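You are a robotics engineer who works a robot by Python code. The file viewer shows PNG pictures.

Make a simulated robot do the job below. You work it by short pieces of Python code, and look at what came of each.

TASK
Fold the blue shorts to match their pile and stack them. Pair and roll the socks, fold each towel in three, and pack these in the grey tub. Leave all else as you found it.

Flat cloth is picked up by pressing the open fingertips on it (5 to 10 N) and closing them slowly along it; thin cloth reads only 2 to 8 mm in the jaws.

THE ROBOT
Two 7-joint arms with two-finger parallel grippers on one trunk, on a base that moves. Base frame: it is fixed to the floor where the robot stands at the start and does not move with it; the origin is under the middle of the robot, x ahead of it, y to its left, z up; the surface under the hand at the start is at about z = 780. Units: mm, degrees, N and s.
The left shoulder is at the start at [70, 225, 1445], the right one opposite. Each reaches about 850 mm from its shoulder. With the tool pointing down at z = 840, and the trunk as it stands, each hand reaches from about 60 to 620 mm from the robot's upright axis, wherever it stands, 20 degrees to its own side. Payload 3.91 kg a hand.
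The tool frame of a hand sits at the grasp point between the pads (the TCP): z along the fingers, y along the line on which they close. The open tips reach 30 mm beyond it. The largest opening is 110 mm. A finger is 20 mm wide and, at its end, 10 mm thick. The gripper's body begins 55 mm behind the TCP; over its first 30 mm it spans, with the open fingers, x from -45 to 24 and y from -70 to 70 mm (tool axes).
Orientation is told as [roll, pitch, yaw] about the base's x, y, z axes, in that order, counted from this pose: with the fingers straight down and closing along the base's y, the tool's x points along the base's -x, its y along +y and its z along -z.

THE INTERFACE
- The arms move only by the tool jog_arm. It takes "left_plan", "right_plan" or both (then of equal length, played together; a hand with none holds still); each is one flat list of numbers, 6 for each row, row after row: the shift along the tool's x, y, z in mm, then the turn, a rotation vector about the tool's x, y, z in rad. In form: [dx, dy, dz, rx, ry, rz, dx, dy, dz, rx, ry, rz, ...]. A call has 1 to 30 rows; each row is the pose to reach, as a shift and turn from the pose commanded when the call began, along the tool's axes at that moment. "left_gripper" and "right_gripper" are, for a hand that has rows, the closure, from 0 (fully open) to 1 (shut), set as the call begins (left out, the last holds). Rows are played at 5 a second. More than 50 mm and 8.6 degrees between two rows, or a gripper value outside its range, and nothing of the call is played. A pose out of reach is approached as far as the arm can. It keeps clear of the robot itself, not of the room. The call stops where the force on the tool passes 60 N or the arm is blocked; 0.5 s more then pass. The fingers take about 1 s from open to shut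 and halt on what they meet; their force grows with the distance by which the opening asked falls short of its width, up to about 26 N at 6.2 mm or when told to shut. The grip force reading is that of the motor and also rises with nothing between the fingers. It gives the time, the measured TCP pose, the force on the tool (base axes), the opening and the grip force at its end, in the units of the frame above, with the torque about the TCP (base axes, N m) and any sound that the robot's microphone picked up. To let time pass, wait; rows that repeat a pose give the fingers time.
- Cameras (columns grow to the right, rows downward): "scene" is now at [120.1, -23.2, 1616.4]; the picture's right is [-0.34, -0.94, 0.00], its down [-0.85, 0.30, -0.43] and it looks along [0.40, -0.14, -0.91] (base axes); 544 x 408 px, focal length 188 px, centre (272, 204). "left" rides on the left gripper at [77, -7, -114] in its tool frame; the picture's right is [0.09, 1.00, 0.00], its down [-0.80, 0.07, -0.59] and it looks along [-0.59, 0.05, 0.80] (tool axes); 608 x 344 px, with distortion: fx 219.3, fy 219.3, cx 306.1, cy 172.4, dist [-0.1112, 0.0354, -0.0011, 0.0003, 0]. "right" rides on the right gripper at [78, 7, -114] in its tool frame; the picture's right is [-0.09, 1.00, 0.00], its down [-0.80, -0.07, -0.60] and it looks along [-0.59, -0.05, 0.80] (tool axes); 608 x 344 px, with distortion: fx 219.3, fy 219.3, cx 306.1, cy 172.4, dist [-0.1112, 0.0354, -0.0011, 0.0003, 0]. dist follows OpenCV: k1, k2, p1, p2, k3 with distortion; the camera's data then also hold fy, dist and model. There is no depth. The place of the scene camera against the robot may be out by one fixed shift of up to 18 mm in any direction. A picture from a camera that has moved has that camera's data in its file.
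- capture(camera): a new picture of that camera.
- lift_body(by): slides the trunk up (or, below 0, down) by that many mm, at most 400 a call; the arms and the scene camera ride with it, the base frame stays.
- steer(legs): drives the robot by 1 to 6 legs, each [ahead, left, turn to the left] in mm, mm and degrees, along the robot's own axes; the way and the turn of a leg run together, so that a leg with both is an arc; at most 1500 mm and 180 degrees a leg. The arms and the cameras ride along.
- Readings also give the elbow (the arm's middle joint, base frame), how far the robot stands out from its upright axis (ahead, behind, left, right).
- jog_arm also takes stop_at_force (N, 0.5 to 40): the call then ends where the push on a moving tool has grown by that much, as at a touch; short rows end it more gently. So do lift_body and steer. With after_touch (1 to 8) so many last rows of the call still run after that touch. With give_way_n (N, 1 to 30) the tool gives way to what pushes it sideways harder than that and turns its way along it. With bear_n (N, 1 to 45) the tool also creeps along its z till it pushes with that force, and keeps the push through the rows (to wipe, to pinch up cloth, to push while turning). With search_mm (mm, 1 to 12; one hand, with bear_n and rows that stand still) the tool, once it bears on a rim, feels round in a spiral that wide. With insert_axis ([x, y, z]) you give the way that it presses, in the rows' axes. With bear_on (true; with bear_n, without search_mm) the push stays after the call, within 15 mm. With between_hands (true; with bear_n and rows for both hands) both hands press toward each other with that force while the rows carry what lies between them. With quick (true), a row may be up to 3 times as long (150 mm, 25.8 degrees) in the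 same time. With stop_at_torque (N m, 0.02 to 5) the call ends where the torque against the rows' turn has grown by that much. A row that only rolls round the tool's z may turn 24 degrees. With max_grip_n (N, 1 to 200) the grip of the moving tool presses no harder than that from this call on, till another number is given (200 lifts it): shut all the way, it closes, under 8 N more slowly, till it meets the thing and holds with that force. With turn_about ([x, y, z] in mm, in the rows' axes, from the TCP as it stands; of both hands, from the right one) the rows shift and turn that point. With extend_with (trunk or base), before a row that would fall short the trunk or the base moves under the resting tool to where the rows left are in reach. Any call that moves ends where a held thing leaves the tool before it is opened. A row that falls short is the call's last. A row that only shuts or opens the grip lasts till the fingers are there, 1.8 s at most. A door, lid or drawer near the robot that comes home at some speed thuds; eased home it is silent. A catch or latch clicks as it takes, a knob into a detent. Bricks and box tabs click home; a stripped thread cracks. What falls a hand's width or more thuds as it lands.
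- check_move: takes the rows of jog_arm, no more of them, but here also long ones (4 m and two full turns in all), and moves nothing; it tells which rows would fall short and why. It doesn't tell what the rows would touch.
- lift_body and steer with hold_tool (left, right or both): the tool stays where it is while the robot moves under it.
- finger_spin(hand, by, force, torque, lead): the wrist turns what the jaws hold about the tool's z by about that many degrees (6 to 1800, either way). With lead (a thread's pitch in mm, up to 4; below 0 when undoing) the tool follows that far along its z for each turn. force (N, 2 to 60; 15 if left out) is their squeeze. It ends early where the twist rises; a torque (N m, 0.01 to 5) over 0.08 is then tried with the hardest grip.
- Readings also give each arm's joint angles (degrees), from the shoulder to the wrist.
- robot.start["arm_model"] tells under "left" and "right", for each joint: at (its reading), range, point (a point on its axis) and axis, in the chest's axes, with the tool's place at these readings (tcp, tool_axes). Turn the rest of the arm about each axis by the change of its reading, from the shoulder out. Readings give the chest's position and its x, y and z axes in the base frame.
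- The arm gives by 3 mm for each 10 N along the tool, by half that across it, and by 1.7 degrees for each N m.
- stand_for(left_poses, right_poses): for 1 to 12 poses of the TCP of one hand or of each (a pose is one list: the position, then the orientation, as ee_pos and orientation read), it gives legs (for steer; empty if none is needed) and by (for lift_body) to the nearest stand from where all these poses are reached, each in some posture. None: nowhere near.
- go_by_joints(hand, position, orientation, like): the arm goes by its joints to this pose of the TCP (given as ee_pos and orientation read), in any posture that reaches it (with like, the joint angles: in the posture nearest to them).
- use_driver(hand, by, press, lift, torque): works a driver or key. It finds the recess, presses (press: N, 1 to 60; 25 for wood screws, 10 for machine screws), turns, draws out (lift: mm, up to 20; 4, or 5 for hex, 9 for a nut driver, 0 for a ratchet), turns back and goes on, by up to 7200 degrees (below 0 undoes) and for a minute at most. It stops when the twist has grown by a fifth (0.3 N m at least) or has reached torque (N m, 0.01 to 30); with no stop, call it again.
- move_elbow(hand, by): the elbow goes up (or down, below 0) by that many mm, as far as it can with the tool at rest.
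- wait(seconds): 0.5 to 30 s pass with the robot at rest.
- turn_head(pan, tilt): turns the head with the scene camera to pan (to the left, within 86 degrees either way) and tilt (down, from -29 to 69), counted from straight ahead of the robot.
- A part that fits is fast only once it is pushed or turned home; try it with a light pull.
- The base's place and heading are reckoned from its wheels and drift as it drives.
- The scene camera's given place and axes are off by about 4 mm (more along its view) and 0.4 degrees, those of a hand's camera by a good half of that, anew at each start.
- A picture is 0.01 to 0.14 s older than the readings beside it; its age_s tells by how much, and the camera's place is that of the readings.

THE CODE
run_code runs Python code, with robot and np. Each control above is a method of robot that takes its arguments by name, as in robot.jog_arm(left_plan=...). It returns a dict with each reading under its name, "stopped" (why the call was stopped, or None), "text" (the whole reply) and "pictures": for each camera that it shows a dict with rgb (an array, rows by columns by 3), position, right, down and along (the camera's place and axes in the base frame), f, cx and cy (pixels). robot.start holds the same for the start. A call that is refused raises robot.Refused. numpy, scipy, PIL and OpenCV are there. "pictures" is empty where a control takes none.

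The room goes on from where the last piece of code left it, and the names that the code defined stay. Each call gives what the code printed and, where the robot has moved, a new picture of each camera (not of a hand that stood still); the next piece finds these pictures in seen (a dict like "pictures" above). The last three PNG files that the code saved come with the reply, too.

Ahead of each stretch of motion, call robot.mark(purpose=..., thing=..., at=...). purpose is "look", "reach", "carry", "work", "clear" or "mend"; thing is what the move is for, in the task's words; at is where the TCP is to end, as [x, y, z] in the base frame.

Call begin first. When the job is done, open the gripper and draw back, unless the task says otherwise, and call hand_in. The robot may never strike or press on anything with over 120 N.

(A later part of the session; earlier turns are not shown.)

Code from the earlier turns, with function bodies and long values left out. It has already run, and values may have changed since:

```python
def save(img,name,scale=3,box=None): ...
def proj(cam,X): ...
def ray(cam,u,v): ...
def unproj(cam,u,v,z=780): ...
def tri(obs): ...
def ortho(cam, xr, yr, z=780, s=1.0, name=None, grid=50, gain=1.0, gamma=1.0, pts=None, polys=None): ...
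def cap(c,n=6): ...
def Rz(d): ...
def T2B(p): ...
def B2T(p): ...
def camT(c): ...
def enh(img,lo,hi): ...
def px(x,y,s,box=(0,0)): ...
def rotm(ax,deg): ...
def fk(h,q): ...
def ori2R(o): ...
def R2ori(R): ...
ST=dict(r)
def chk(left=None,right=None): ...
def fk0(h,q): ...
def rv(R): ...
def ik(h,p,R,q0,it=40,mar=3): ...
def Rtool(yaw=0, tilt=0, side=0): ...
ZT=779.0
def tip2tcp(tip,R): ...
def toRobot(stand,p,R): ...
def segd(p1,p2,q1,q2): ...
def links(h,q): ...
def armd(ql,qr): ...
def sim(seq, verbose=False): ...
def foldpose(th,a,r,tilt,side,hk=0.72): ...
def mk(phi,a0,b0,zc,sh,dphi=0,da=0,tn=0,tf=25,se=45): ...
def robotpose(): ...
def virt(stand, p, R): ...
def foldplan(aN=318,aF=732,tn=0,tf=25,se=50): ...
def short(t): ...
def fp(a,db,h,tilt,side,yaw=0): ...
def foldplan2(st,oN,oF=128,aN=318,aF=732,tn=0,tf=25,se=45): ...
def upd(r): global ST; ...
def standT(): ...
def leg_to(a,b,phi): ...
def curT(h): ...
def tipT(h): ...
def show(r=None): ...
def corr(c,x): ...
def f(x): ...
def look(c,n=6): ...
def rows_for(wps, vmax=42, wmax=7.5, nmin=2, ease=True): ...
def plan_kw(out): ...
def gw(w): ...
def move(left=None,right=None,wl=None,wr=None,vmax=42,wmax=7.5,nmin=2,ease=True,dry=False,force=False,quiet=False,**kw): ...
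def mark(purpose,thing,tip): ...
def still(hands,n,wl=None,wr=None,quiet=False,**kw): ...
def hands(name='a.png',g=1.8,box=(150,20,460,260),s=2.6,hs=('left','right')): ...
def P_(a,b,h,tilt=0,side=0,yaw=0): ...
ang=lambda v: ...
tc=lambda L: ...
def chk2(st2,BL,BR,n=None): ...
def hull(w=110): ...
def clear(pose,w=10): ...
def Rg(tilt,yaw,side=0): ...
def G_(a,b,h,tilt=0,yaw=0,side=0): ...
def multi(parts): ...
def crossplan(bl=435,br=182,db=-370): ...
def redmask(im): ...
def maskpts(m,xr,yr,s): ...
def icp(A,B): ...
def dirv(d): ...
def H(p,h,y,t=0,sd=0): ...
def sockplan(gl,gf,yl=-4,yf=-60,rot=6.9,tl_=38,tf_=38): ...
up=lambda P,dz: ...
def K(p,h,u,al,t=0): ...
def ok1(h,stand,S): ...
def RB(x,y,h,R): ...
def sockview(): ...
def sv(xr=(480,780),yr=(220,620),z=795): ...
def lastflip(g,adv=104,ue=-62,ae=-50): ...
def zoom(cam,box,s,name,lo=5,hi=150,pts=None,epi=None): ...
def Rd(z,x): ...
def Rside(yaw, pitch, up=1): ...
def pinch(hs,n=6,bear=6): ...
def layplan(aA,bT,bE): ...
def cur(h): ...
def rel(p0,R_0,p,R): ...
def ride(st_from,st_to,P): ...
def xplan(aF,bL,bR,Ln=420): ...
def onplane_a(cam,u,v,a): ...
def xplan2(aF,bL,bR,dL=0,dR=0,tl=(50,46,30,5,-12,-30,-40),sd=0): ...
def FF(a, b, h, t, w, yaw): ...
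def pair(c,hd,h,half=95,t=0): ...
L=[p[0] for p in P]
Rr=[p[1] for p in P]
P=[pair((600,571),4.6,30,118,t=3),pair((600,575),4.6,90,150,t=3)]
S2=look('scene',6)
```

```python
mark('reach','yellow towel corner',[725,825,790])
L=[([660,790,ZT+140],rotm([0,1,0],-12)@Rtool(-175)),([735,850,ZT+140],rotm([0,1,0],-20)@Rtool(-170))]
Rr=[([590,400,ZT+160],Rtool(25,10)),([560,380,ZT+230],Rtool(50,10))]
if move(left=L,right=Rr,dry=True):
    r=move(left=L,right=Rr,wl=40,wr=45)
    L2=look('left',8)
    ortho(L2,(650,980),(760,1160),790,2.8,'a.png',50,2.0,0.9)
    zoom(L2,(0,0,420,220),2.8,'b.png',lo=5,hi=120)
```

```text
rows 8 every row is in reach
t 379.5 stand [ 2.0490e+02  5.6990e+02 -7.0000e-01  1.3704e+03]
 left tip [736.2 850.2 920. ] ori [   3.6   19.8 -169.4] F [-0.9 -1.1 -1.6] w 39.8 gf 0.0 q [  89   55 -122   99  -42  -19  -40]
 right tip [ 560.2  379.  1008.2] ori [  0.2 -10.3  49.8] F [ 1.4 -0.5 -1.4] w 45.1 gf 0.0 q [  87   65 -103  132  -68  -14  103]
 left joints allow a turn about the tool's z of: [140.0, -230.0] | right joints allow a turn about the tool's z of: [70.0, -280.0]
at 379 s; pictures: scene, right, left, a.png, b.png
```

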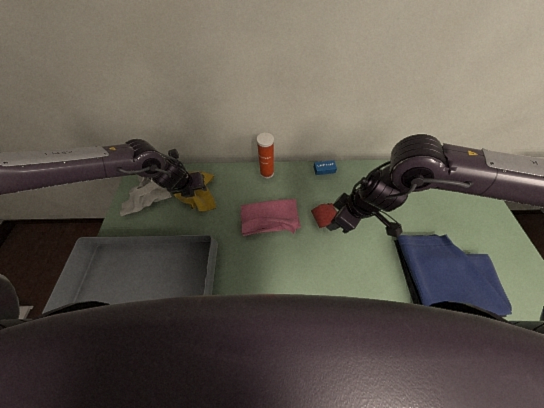

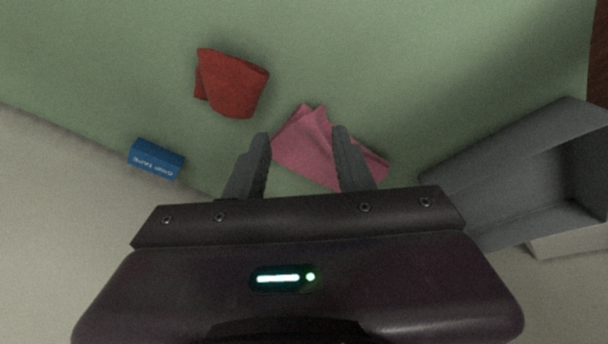

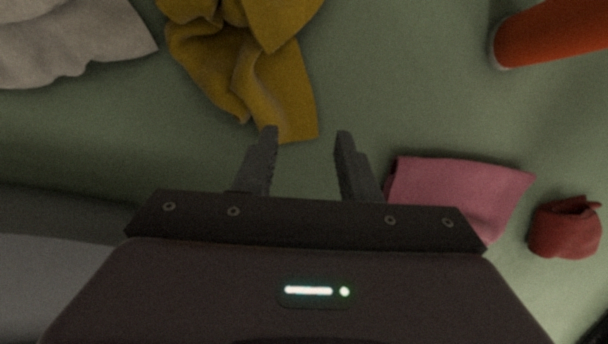

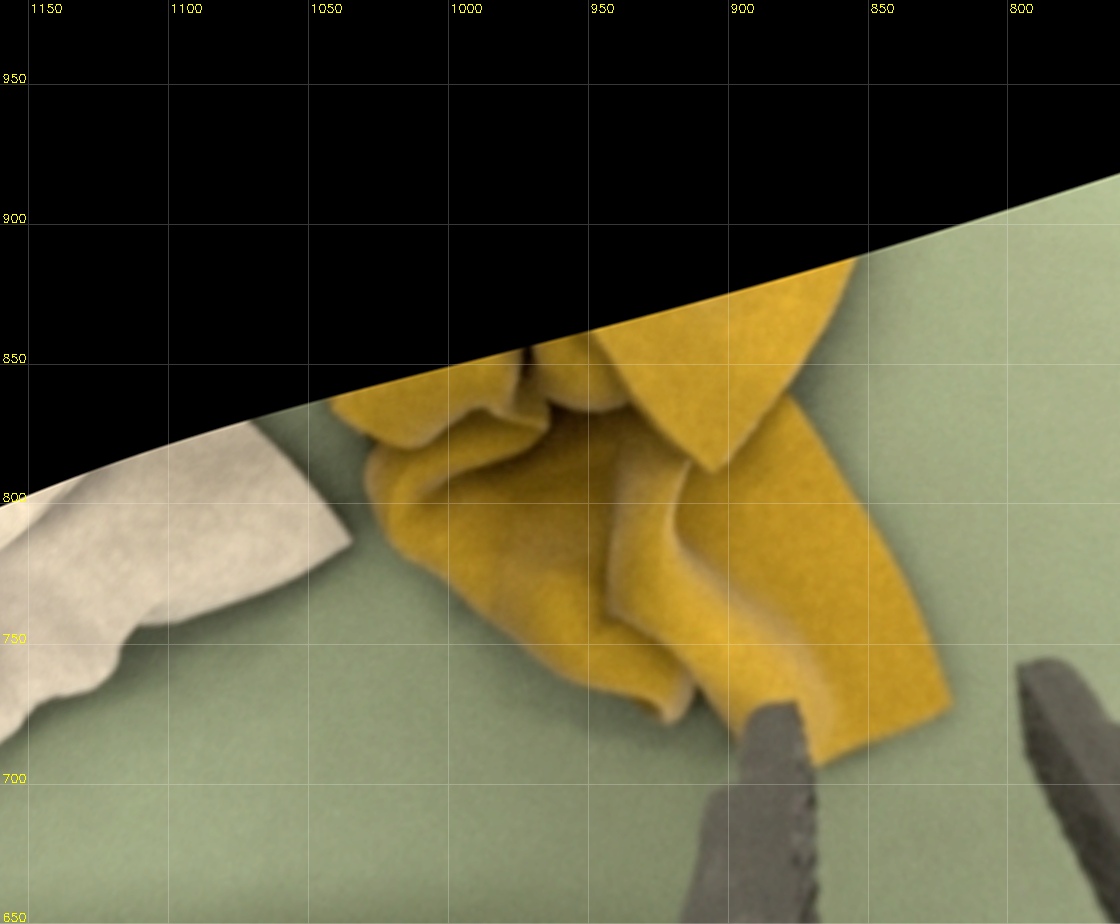

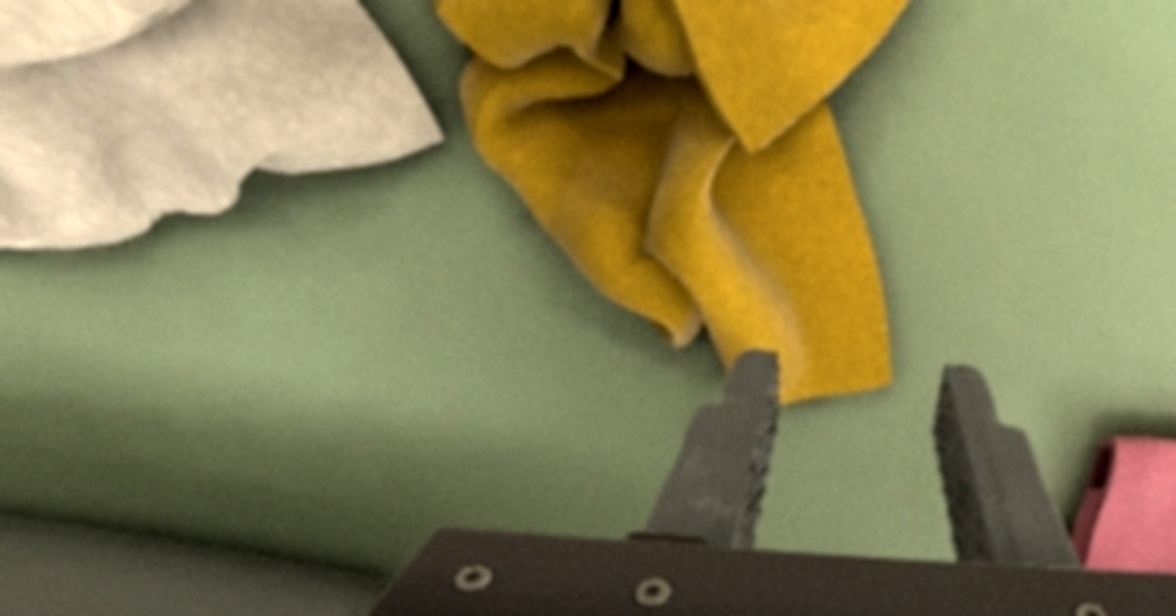

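```python
Ly0=L2
r=upd(robot.steer(legs=[leg_to(203,790,10)]));show(r)
S2=look('scene',8);L2=look('left',8)
ortho(S2,(650,980),(760,1300),790,2.2,'a.png',50,2.0,0.9)
ortho(L2,(650,980),(760,1300),790,2.2,'b.png',50,2.0,0.9)
```

```text
t 381.9 stand [ 208.1  790.9   10.3 1370.4]
 left tip [ 670.5 1167.4  919.3] ori [   3.6   19.8 -158.3] F [ 0.5 -1.5 -1.4] w 39.8 gf 0.0 q [  89   55 -122   99  -42  -19  -40]
 right tip [ 589.   671.6 1008.9] ori [  0.2 -10.2  60.9] F [ 1.4 -0.9  0.2] w 45.1 gf 0.1 q [  87   65 -103  132  -68  -14  103]
at 382 s; pictures: scene, right, left, a.png, b.png
```

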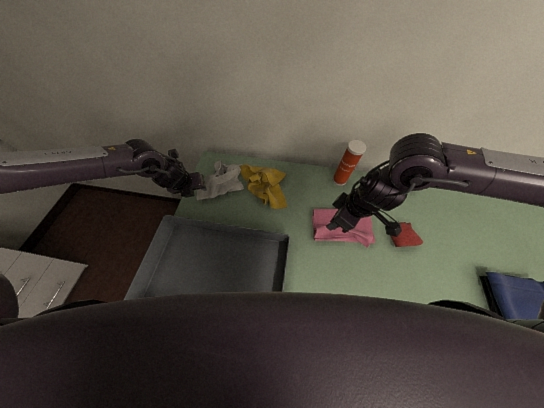

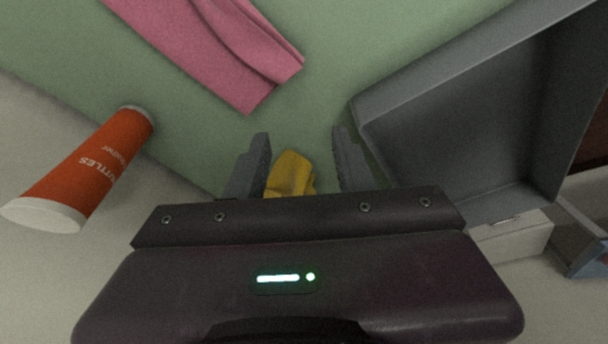

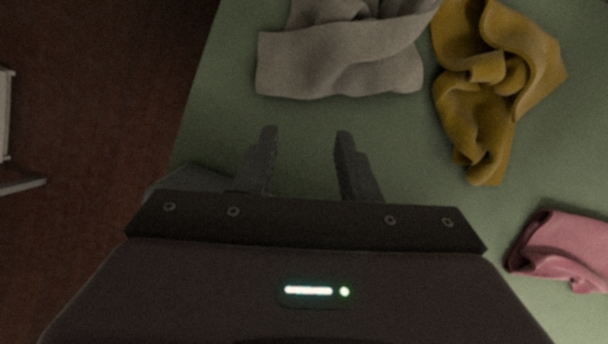

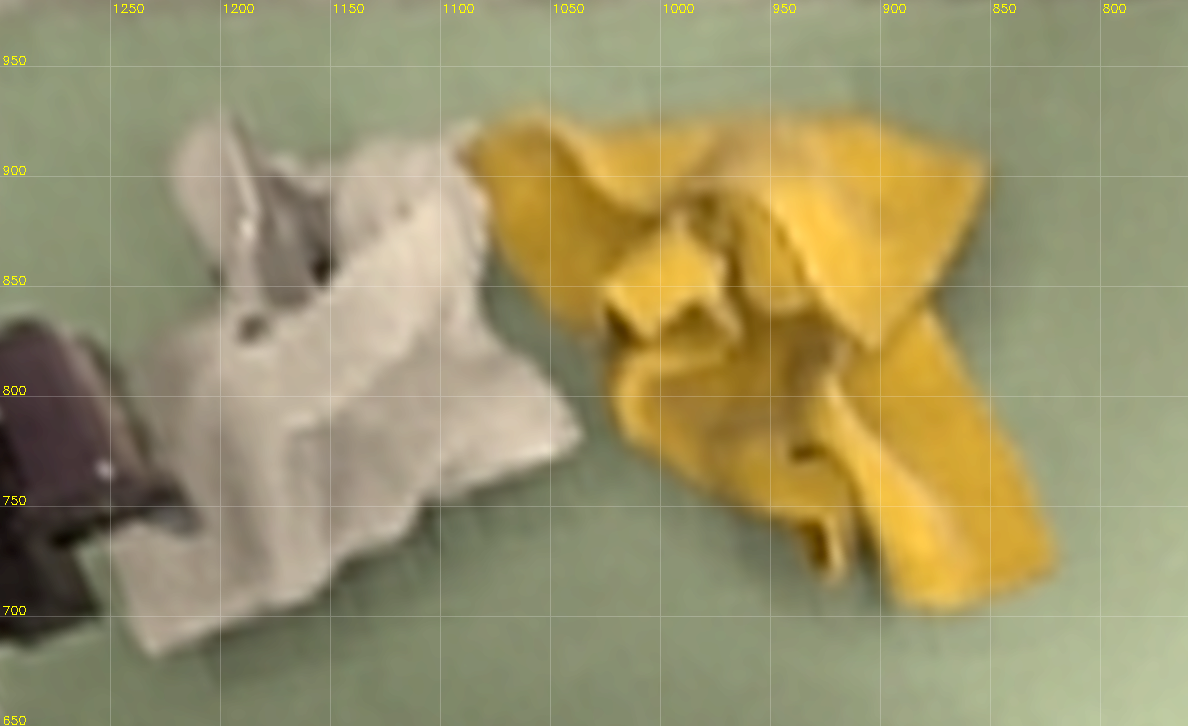

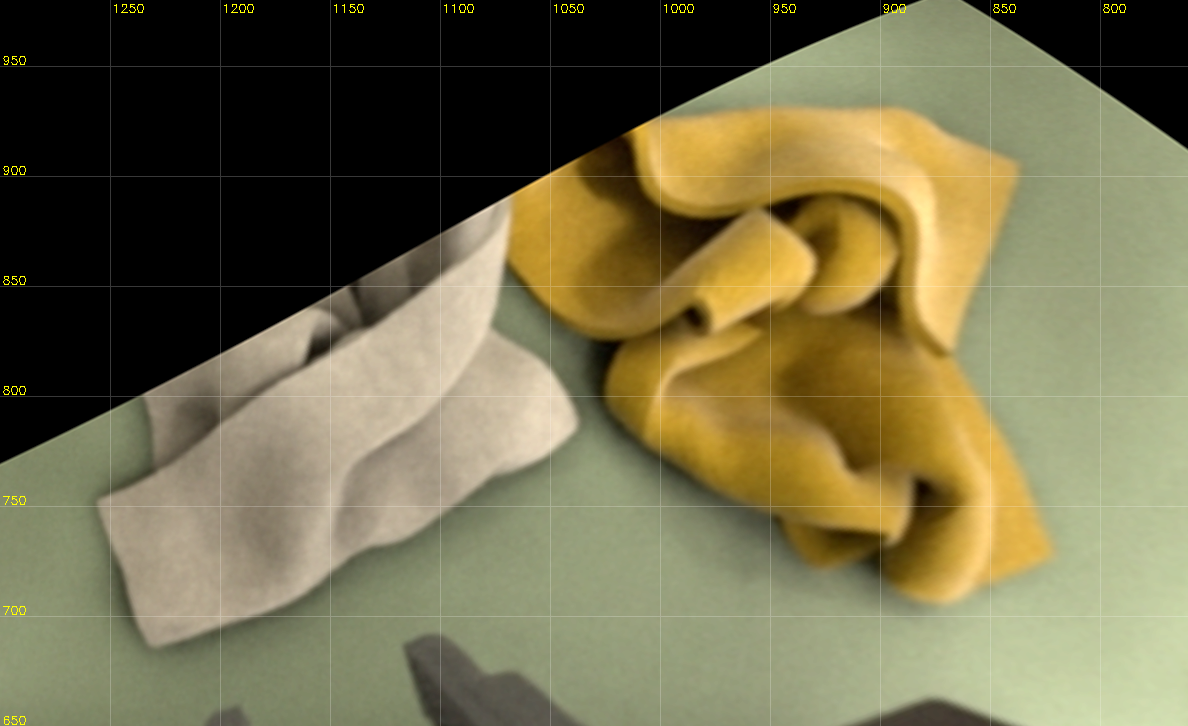

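```python
R2=look('right',8)
zoom(L2,(420,70,540,200),8,'a.png',lo=3,hi=100)
zoom(R2,(255,135,335,205),12,'b.png',lo=3,hi=130)
zoom(Ly0,(190,50,330,160),8,'c.png',lo=3,hi=110)
print(L2['position'],R2['position'],Ly0['position'])
```

```text
[ 686.97569107 1191.10626305 1080.3       ] [ 531.28758001  586.68380489 1140.73131583] [ 757.02216496  870.04864907 1081.        ]
at 382 s; pictures: a.png, b.png, c.png
```

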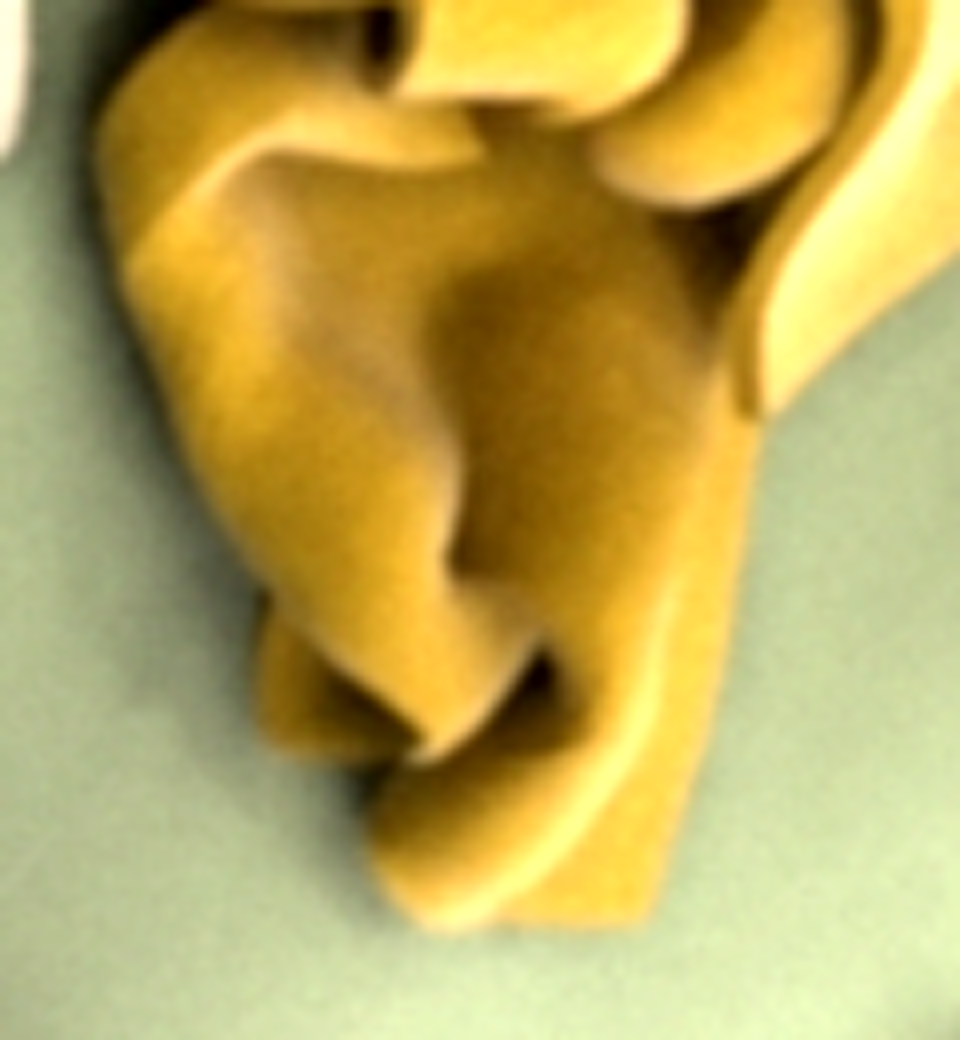

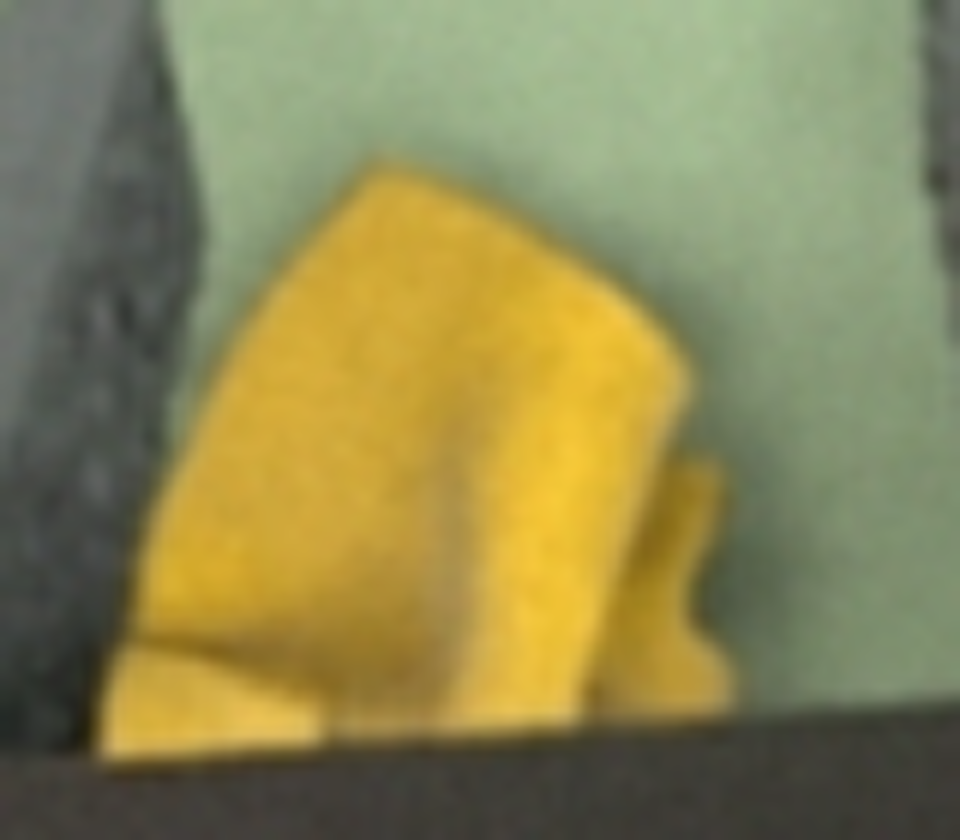

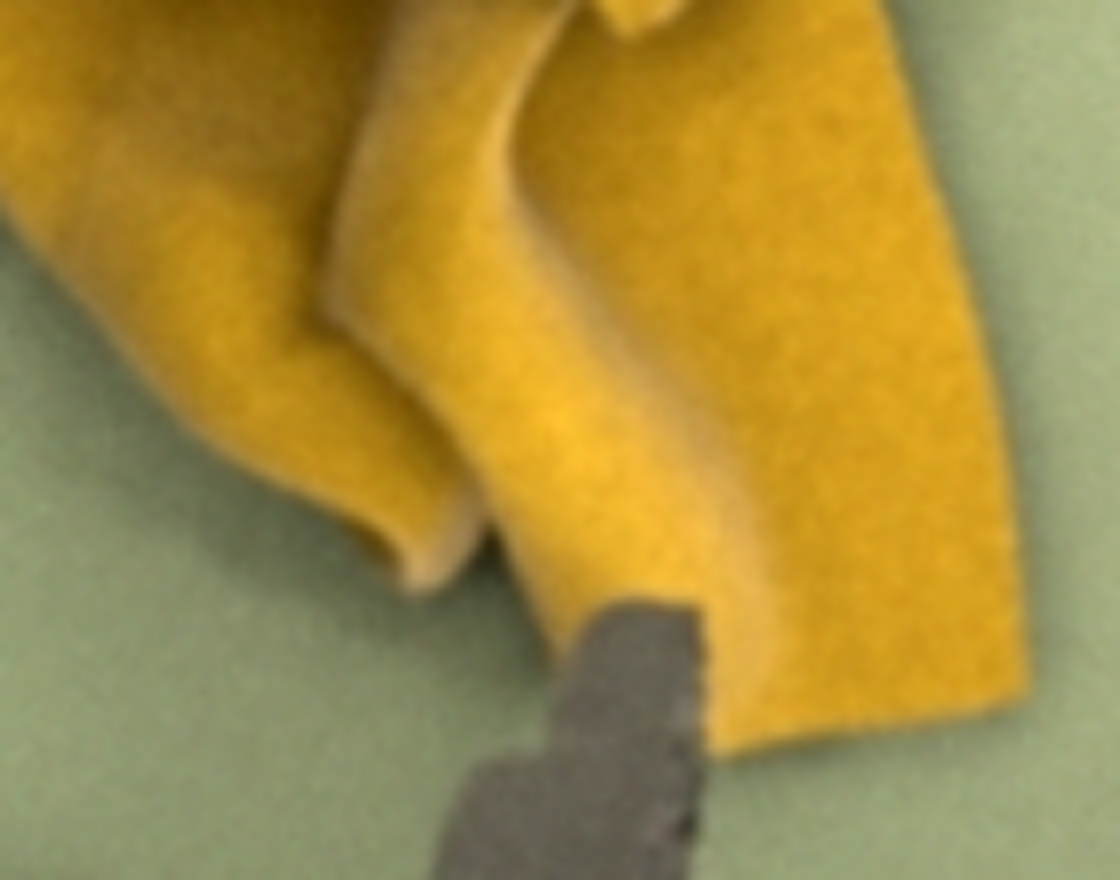

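```python
mark('reach','yellow towel corner',[737,841,785])
Rr=[([660,770,ZT+170],Rtool(88,5)),H((733,839),65,112)]
L=[H((685,1110),135,-115,8),H((690,1040),125,-65,0,0)]
if move(left=L,right=Rr,dry=True):
    r=move(left=L,right=Rr,wl=40,wr=38)
    R2=look('right',8)
    ortho(R2,(680,800),(780,920),783,6,'a.png',10,1.8,0.9)
```

```text
rows 16 every row is in reach
t 385.5 stand [ 208.3  790.7   10.3 1369.9]
 left tip [ 690.2 1038.7  904.2] ori [ -0.   -0.2 -65.1] F [-0.8 -0.9 -0.8] w 39.8 gf 0.1 q [ 75  29 -99  75 -70  -9  60]
 right tip [733.8 838.9 844. ] ori [-1.000e-01  2.000e-01  1.118e+02] F [ 1.9  0.5 -0.6] w 38.1 gf 0.0 q [  75    5 -116   56  -59    2   43]
 left joints allow a turn about the tool's z of: [250.0, -120.0] | right joints allow a turn about the tool's z of: [250.0, -230.0]
at 385 s; pictures: scene, right, left, a.png
```

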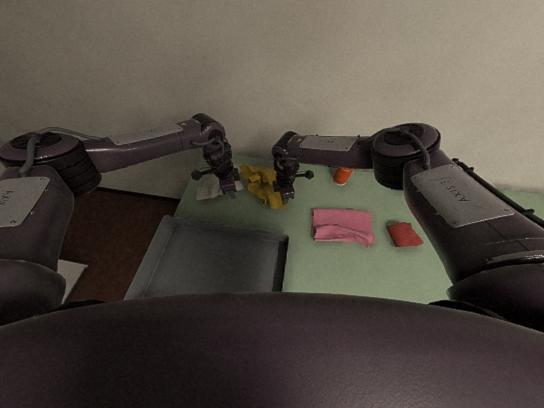

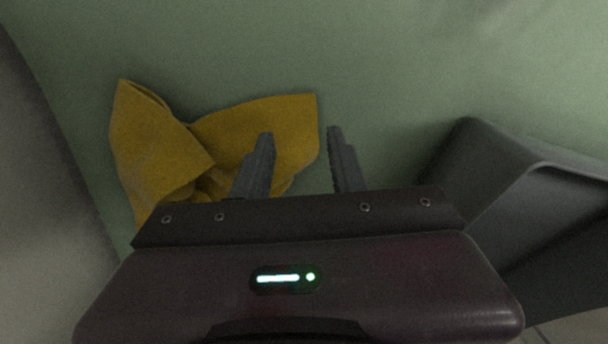

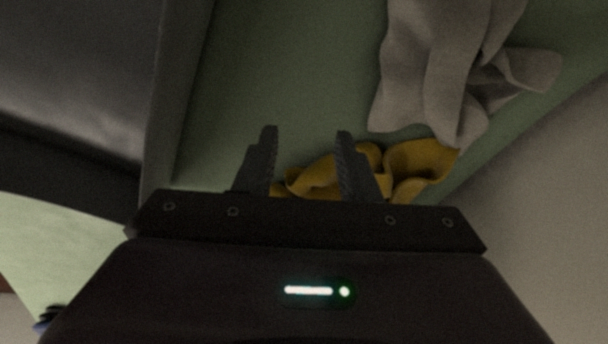

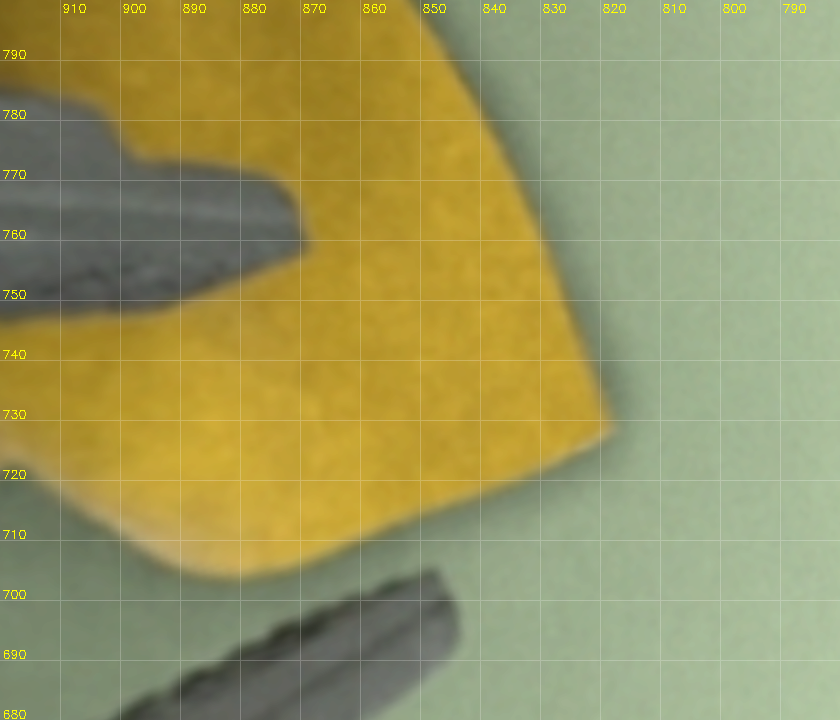

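```python
def pinch(hs,n=7,bear=6):
    still(hs,3,bear_n=bear,quiet=True)
    return still(hs,n,wl=0 if 'left' in hs else None,wr=0 if 'right' in hs else None,bear_n=bear,max_grip_n=200)
r=move(right=[H((735,839.5),9,113)],vmax=24,quiet=True)
r=pinch(['right'])
if ST['right_grip_width']>2:
    mark('work','yellow towel: open the short edge',[700,750,900])
    r=move(right=[H((725,815),70,108),H((705,755),125,98)],vmax=28)
    S2=look('scene',8);L2=look('left',8)
    zoom(S2,(215,145,335,235),9,'a.png',lo=5,hi=130)
    zoom(L2,(200,100,480,215),4,'b.png',lo=3,hi=110)
```

```text
t 390.4 stand [ 208.2  790.7   10.3 1369.9]
 left tip [ 690.1 1039.6  904.3] ori [  0.   -0.2 -65.2] F [-0.3 -0.4 -0.2] w 39.8 gf 0.0 q [ 75  29 -99  75 -70  -9  60]
 right tip [735.9 839.7 783.5] ori [ -0.4   0.  113.1] F [2.9 1.6 4.8] w 5.9 gf 25.7 q [  67   -2 -119   39  -54    5   37]
 right joints allow a turn about the tool's z of: [250.0, -230.0]
t 392.9 stand [ 208.3  790.7   10.3 1370.4]
 left tip [ 690.5 1038.9  904.3] ori [  0.   -0.2 -65.2] F [-0.6  0.6 -0.1] w 39.8 gf 0.1 q [ 75  29 -99  75 -70  -9  60]
 right tip [704.6 754.  901.4] ori [ 0.6 -0.1 98.1] F [ 0.5 -1.1  1. ] w 3.3 gf 25.9 q [  80   27 -109   84  -66   -6   59]
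 right joints allow a turn about the tool's z of: [120.0, -250.0]
at 393 s; pictures: scene, right, a.png, b.png
```

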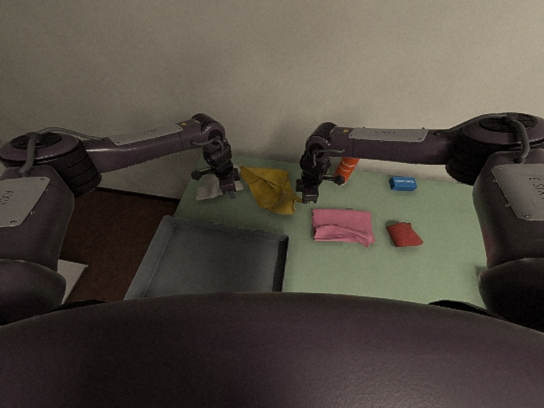

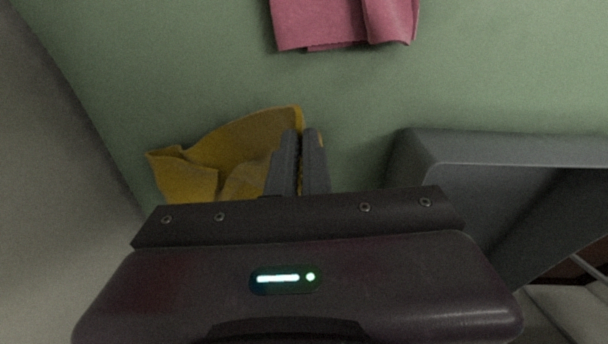

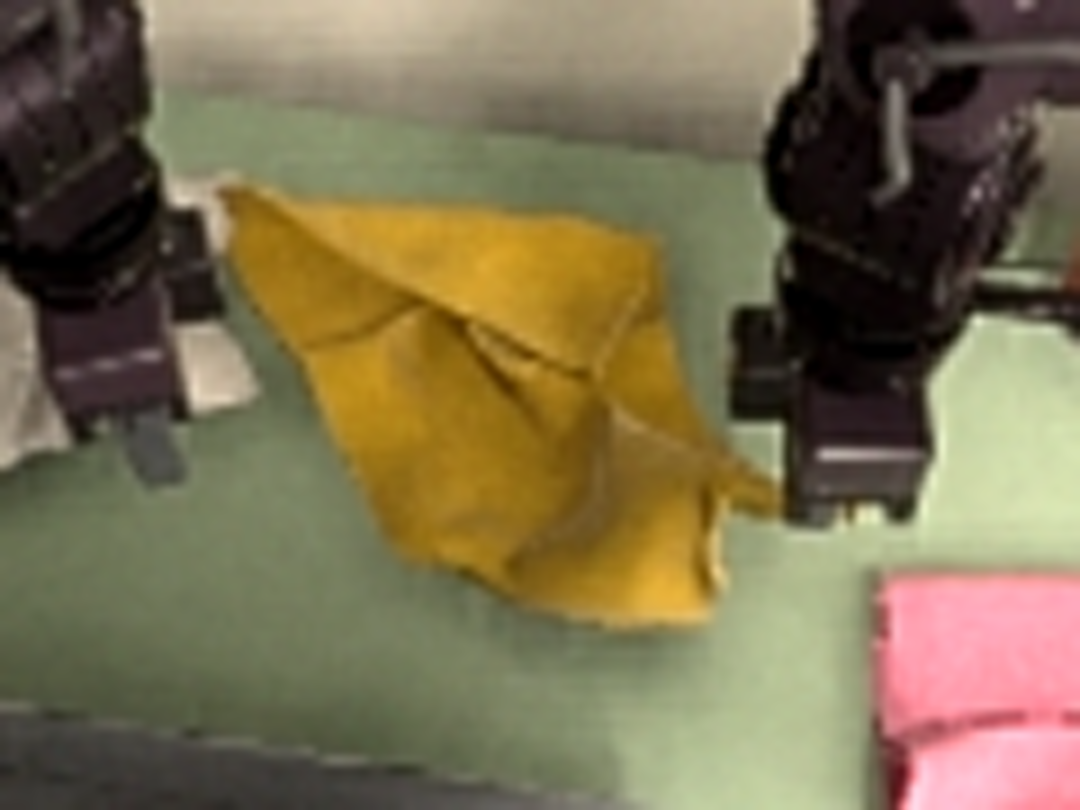

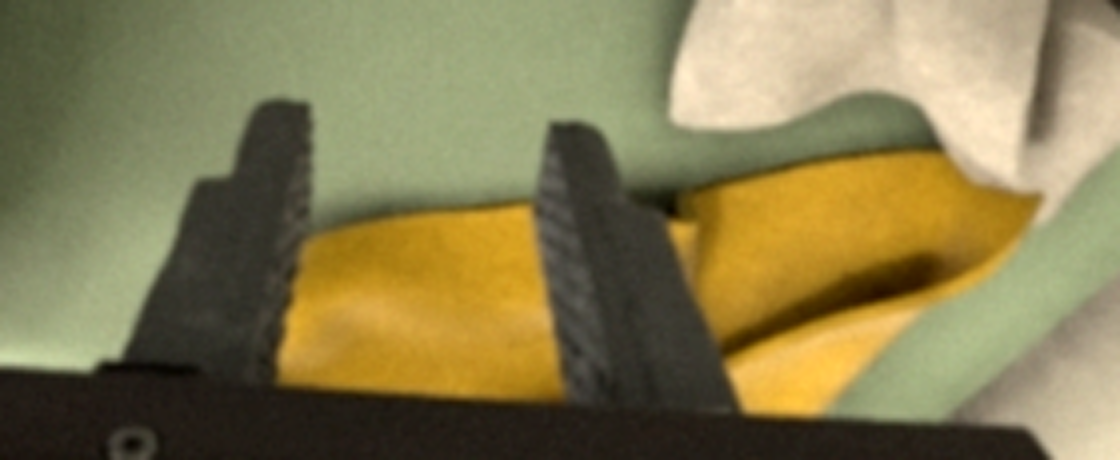

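```python
R2=look('right',8)
ortho(S2,(650,980),(720,1140),786,2.6,'a.png',50,2.0,0.9)
zoom(R2,(130,90,340,215),5.5,'b.png',lo=3,hi=110)
ortho(L2,(650,980),(880,1140),786,3,'c.png',50,2.0,0.9)
```

```text
at 393 s; pictures: a.png, b.png, c.png
```

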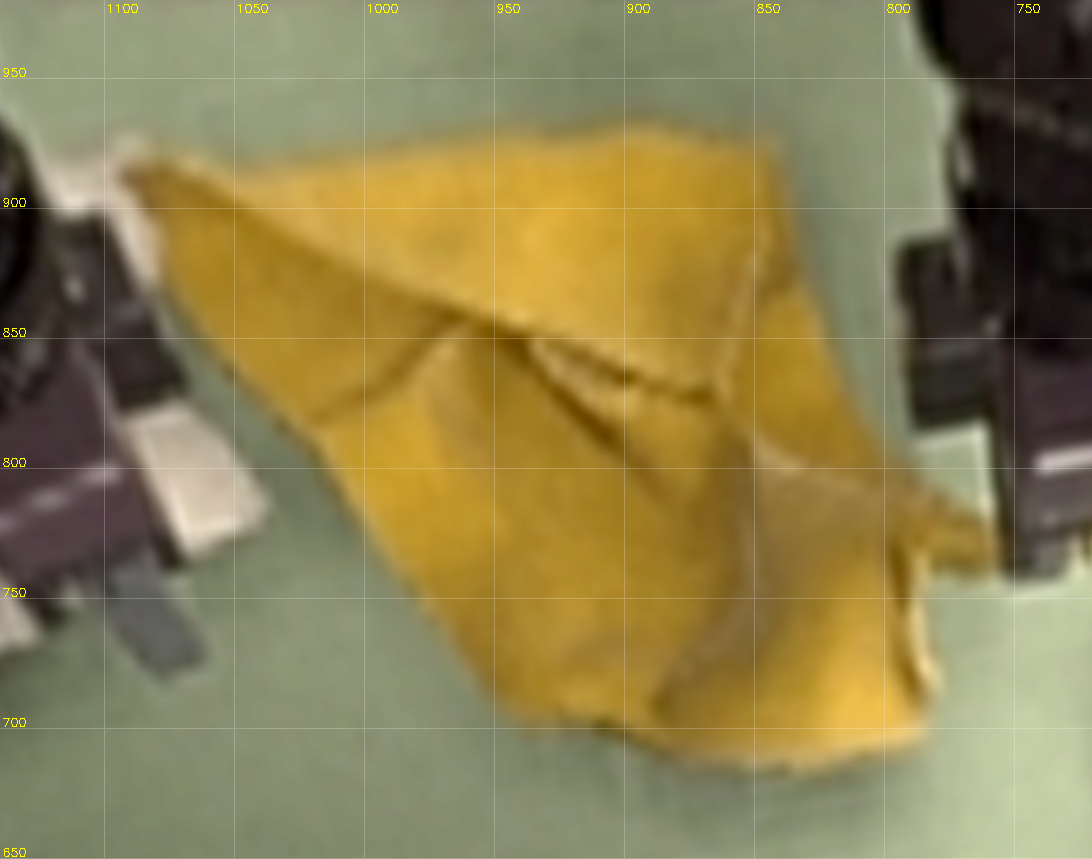

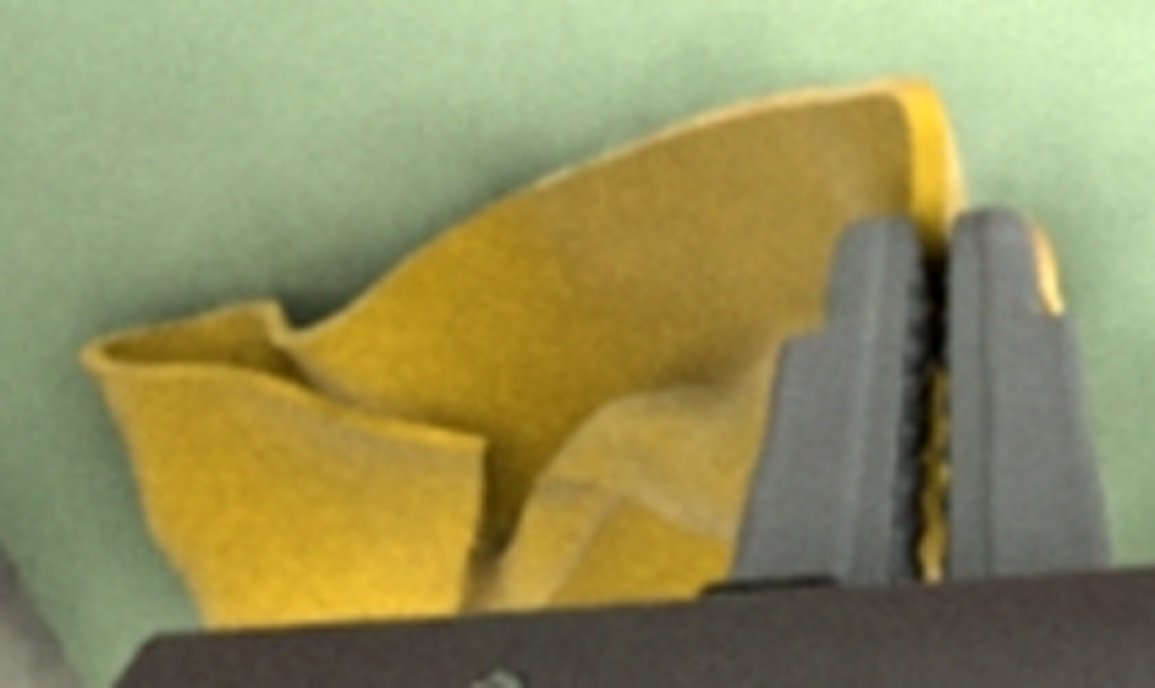

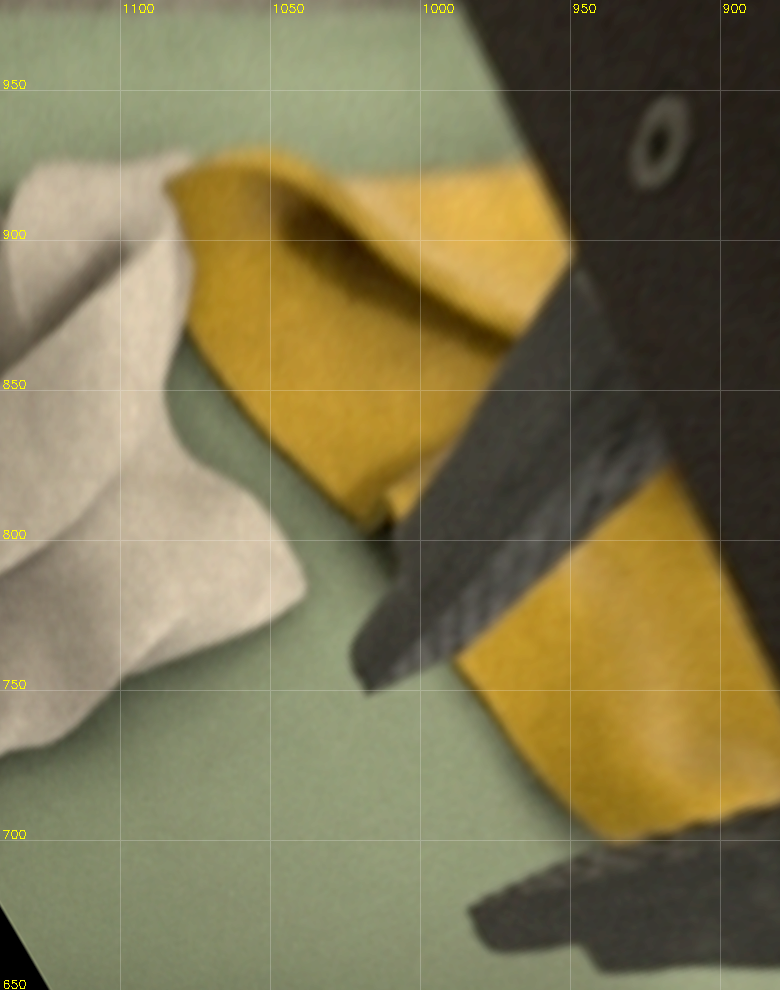

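```python
mark('reach','yellow towel second corner',[712,925,785])
r=move(left=[H((706,918),70,-68)],wl=44,vmax=36)
L2=look('left',8)
ortho(L2,(650,800),(850,1020),784,5.5,'c.png',10,2.2,0.9)
zoom(L2,(220,50,420,205),5.5,'b.png',lo=3,hi=110)
```

```text
t 395.0 stand [ 208.2  790.7   10.3 1370.4]
 left tip [706.5 919.4 849.2] ori [  0.1   0.3 -67.8] F [ 0.6 -1.3  1.2] w 44.0 gf 0.0 q [  69    7 -100   56  -67  -11   61]
 right tip [704.6 753.5 901.3] ori [ 0.6 -0.2 98.1] F [ 0.9 -0.9 -1.1] w 3.3 gf 25.5 q [  80   27 -109   84  -66   -6   59]
 left joints allow a turn about the tool's z of: [260.0, -230.0]
at 395 s; pictures: scene, left, c.png, b.png
```

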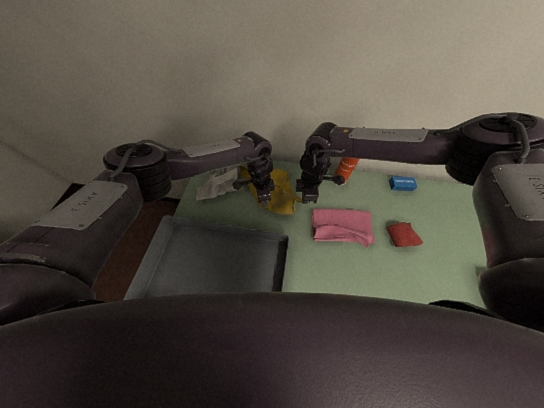

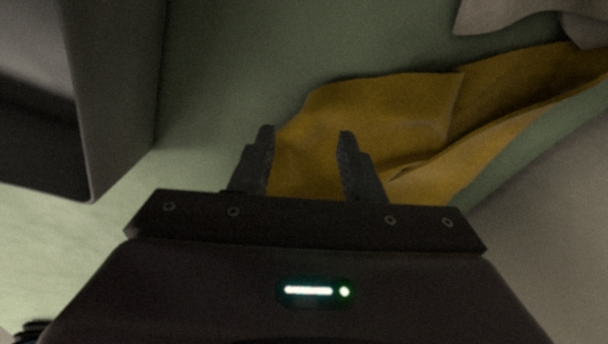

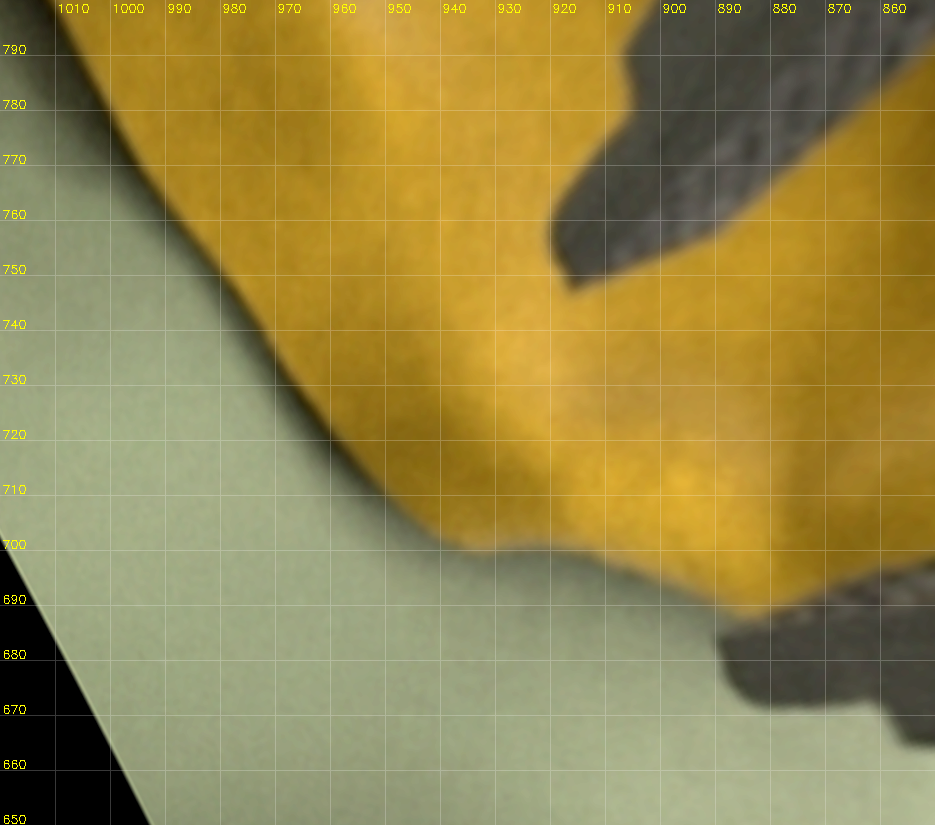

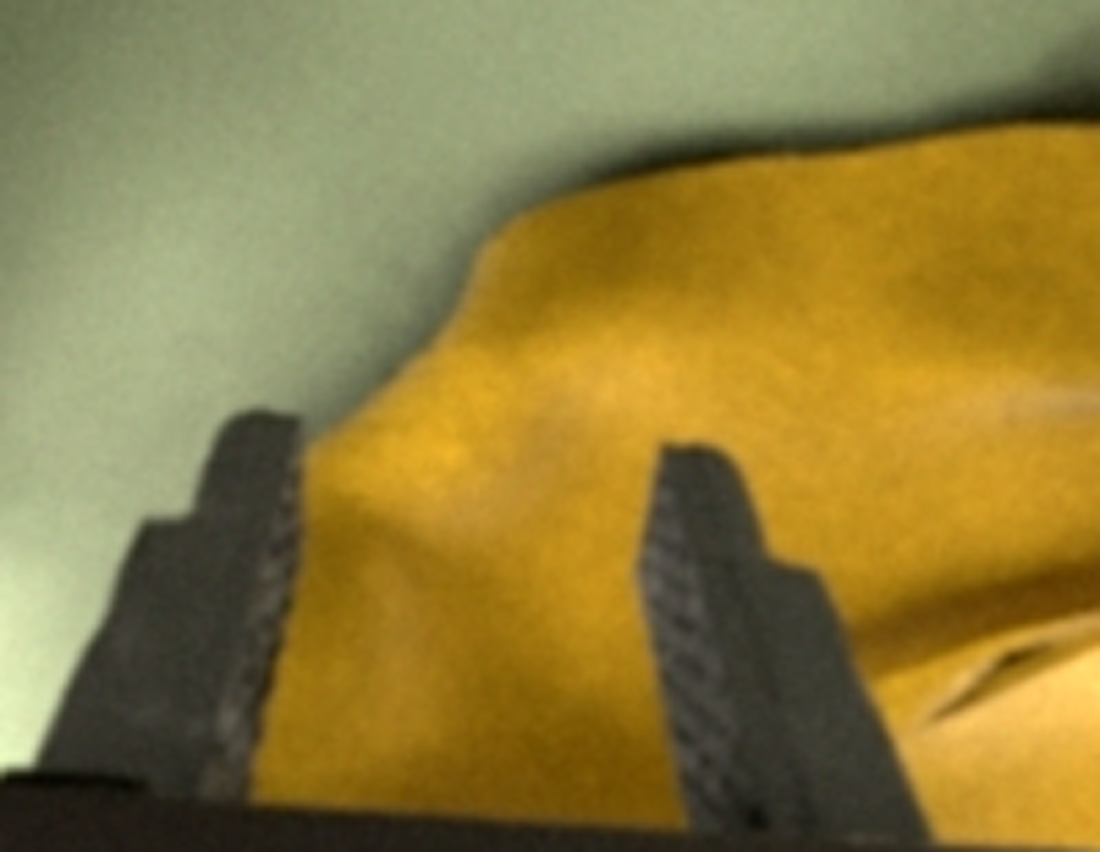

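```python
r=move(left=[H((713,929),30,-78),H((714,929),9,-80)],wl=38,vmax=24,quiet=True)
r=pinch(['left'])
hands('a.png',hs=('left',),g=2.2)
```

```text
t 399.3 stand [ 208.3  790.7   10.3 1370.4]
 left tip [715.6 927.9 783.6] ori [  0.2   0.1 -80. ] F [-0.5 -1.4  6.1] w 4.0 gf 25.6 q [  63   -1 -107   37  -58   -4   41]
 right tip [704.4 753.3 901.3] ori [ 0.6 -0.2 98.1] F [ 0.9 -1.  -1.2] w 3.3 gf 26.3 q [  80   27 -109   84  -66   -6   59]
 left joints allow a turn about the tool's z of: [240.0, -240.0]
at 399 s; pictures: scene, left, a.png
```

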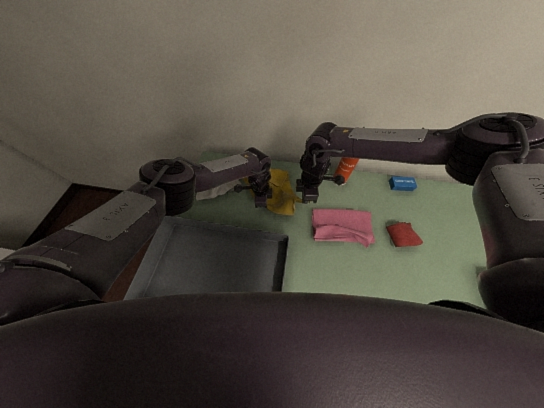

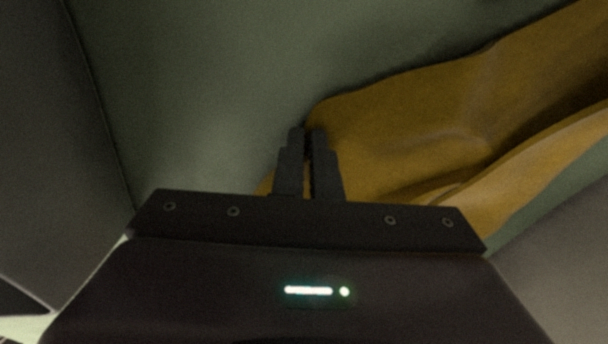

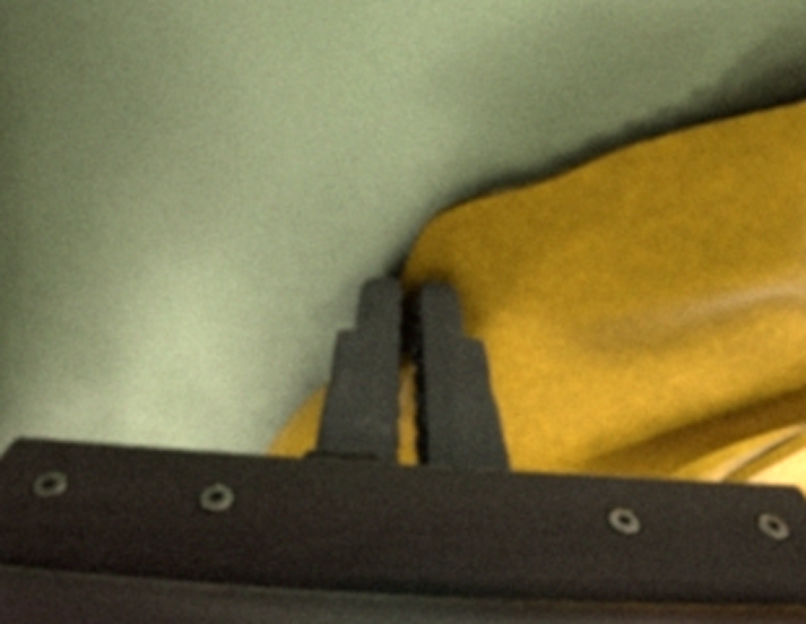

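```python
def RF(x,y,h,tilt,yaw,st=None):
    a0,b0,p0,_=standT() if st is None else st
    return (Rz(p0)@np.array([x,y,ZT+h])+[a0,b0,0],Rz(p0)@Rg(tilt,yaw))
L=[RF(520,62,110,5,-90),RF(530,85,300,30,-90),RF(560,102,500,55,-90)]
Rr=[RF(500,-125,160,8,90),RF(528,-115,305,30,90),RF(560,-102,500,55,90)]
if move(left=L,right=Rr,dry=True):
    mark('work','yellow towel: hang it out flat',L[-1][0])
    r=move(left=L,right=Rr,vmax=36)
    S2=look('scene',6)
    zoom(S2,(190,60,350,230),6,'a.png',lo=10,hi=150)
```

```text
rows 13 every row is in reach
t 403.6 stand [ 208.3  790.7   10.3 1370.2]
 left tip [ 740.5  993.4 1277.7] ori [ 54.9  -0.2 -79.7] F [ 0.6  0.1 -1. ] w 3.3 gf 26.0 q [ 127   35 -108  123  -74  -28   87]
 right tip [ 777.6  791.5 1279. ] ori [-5.490e+01 -1.000e-01  1.003e+02] F [ 0.4 -0.6 -2.7] w 2.6 gf 25.9 q [ 128   34 -109  123  -73  -27   87]
 left joints allow a turn about the tool's z of: [270.0, -90.0] | right joints allow a turn about the tool's z of: [90.0, -270.0]
at 406 s; pictures: scene, right, left, a.png
```

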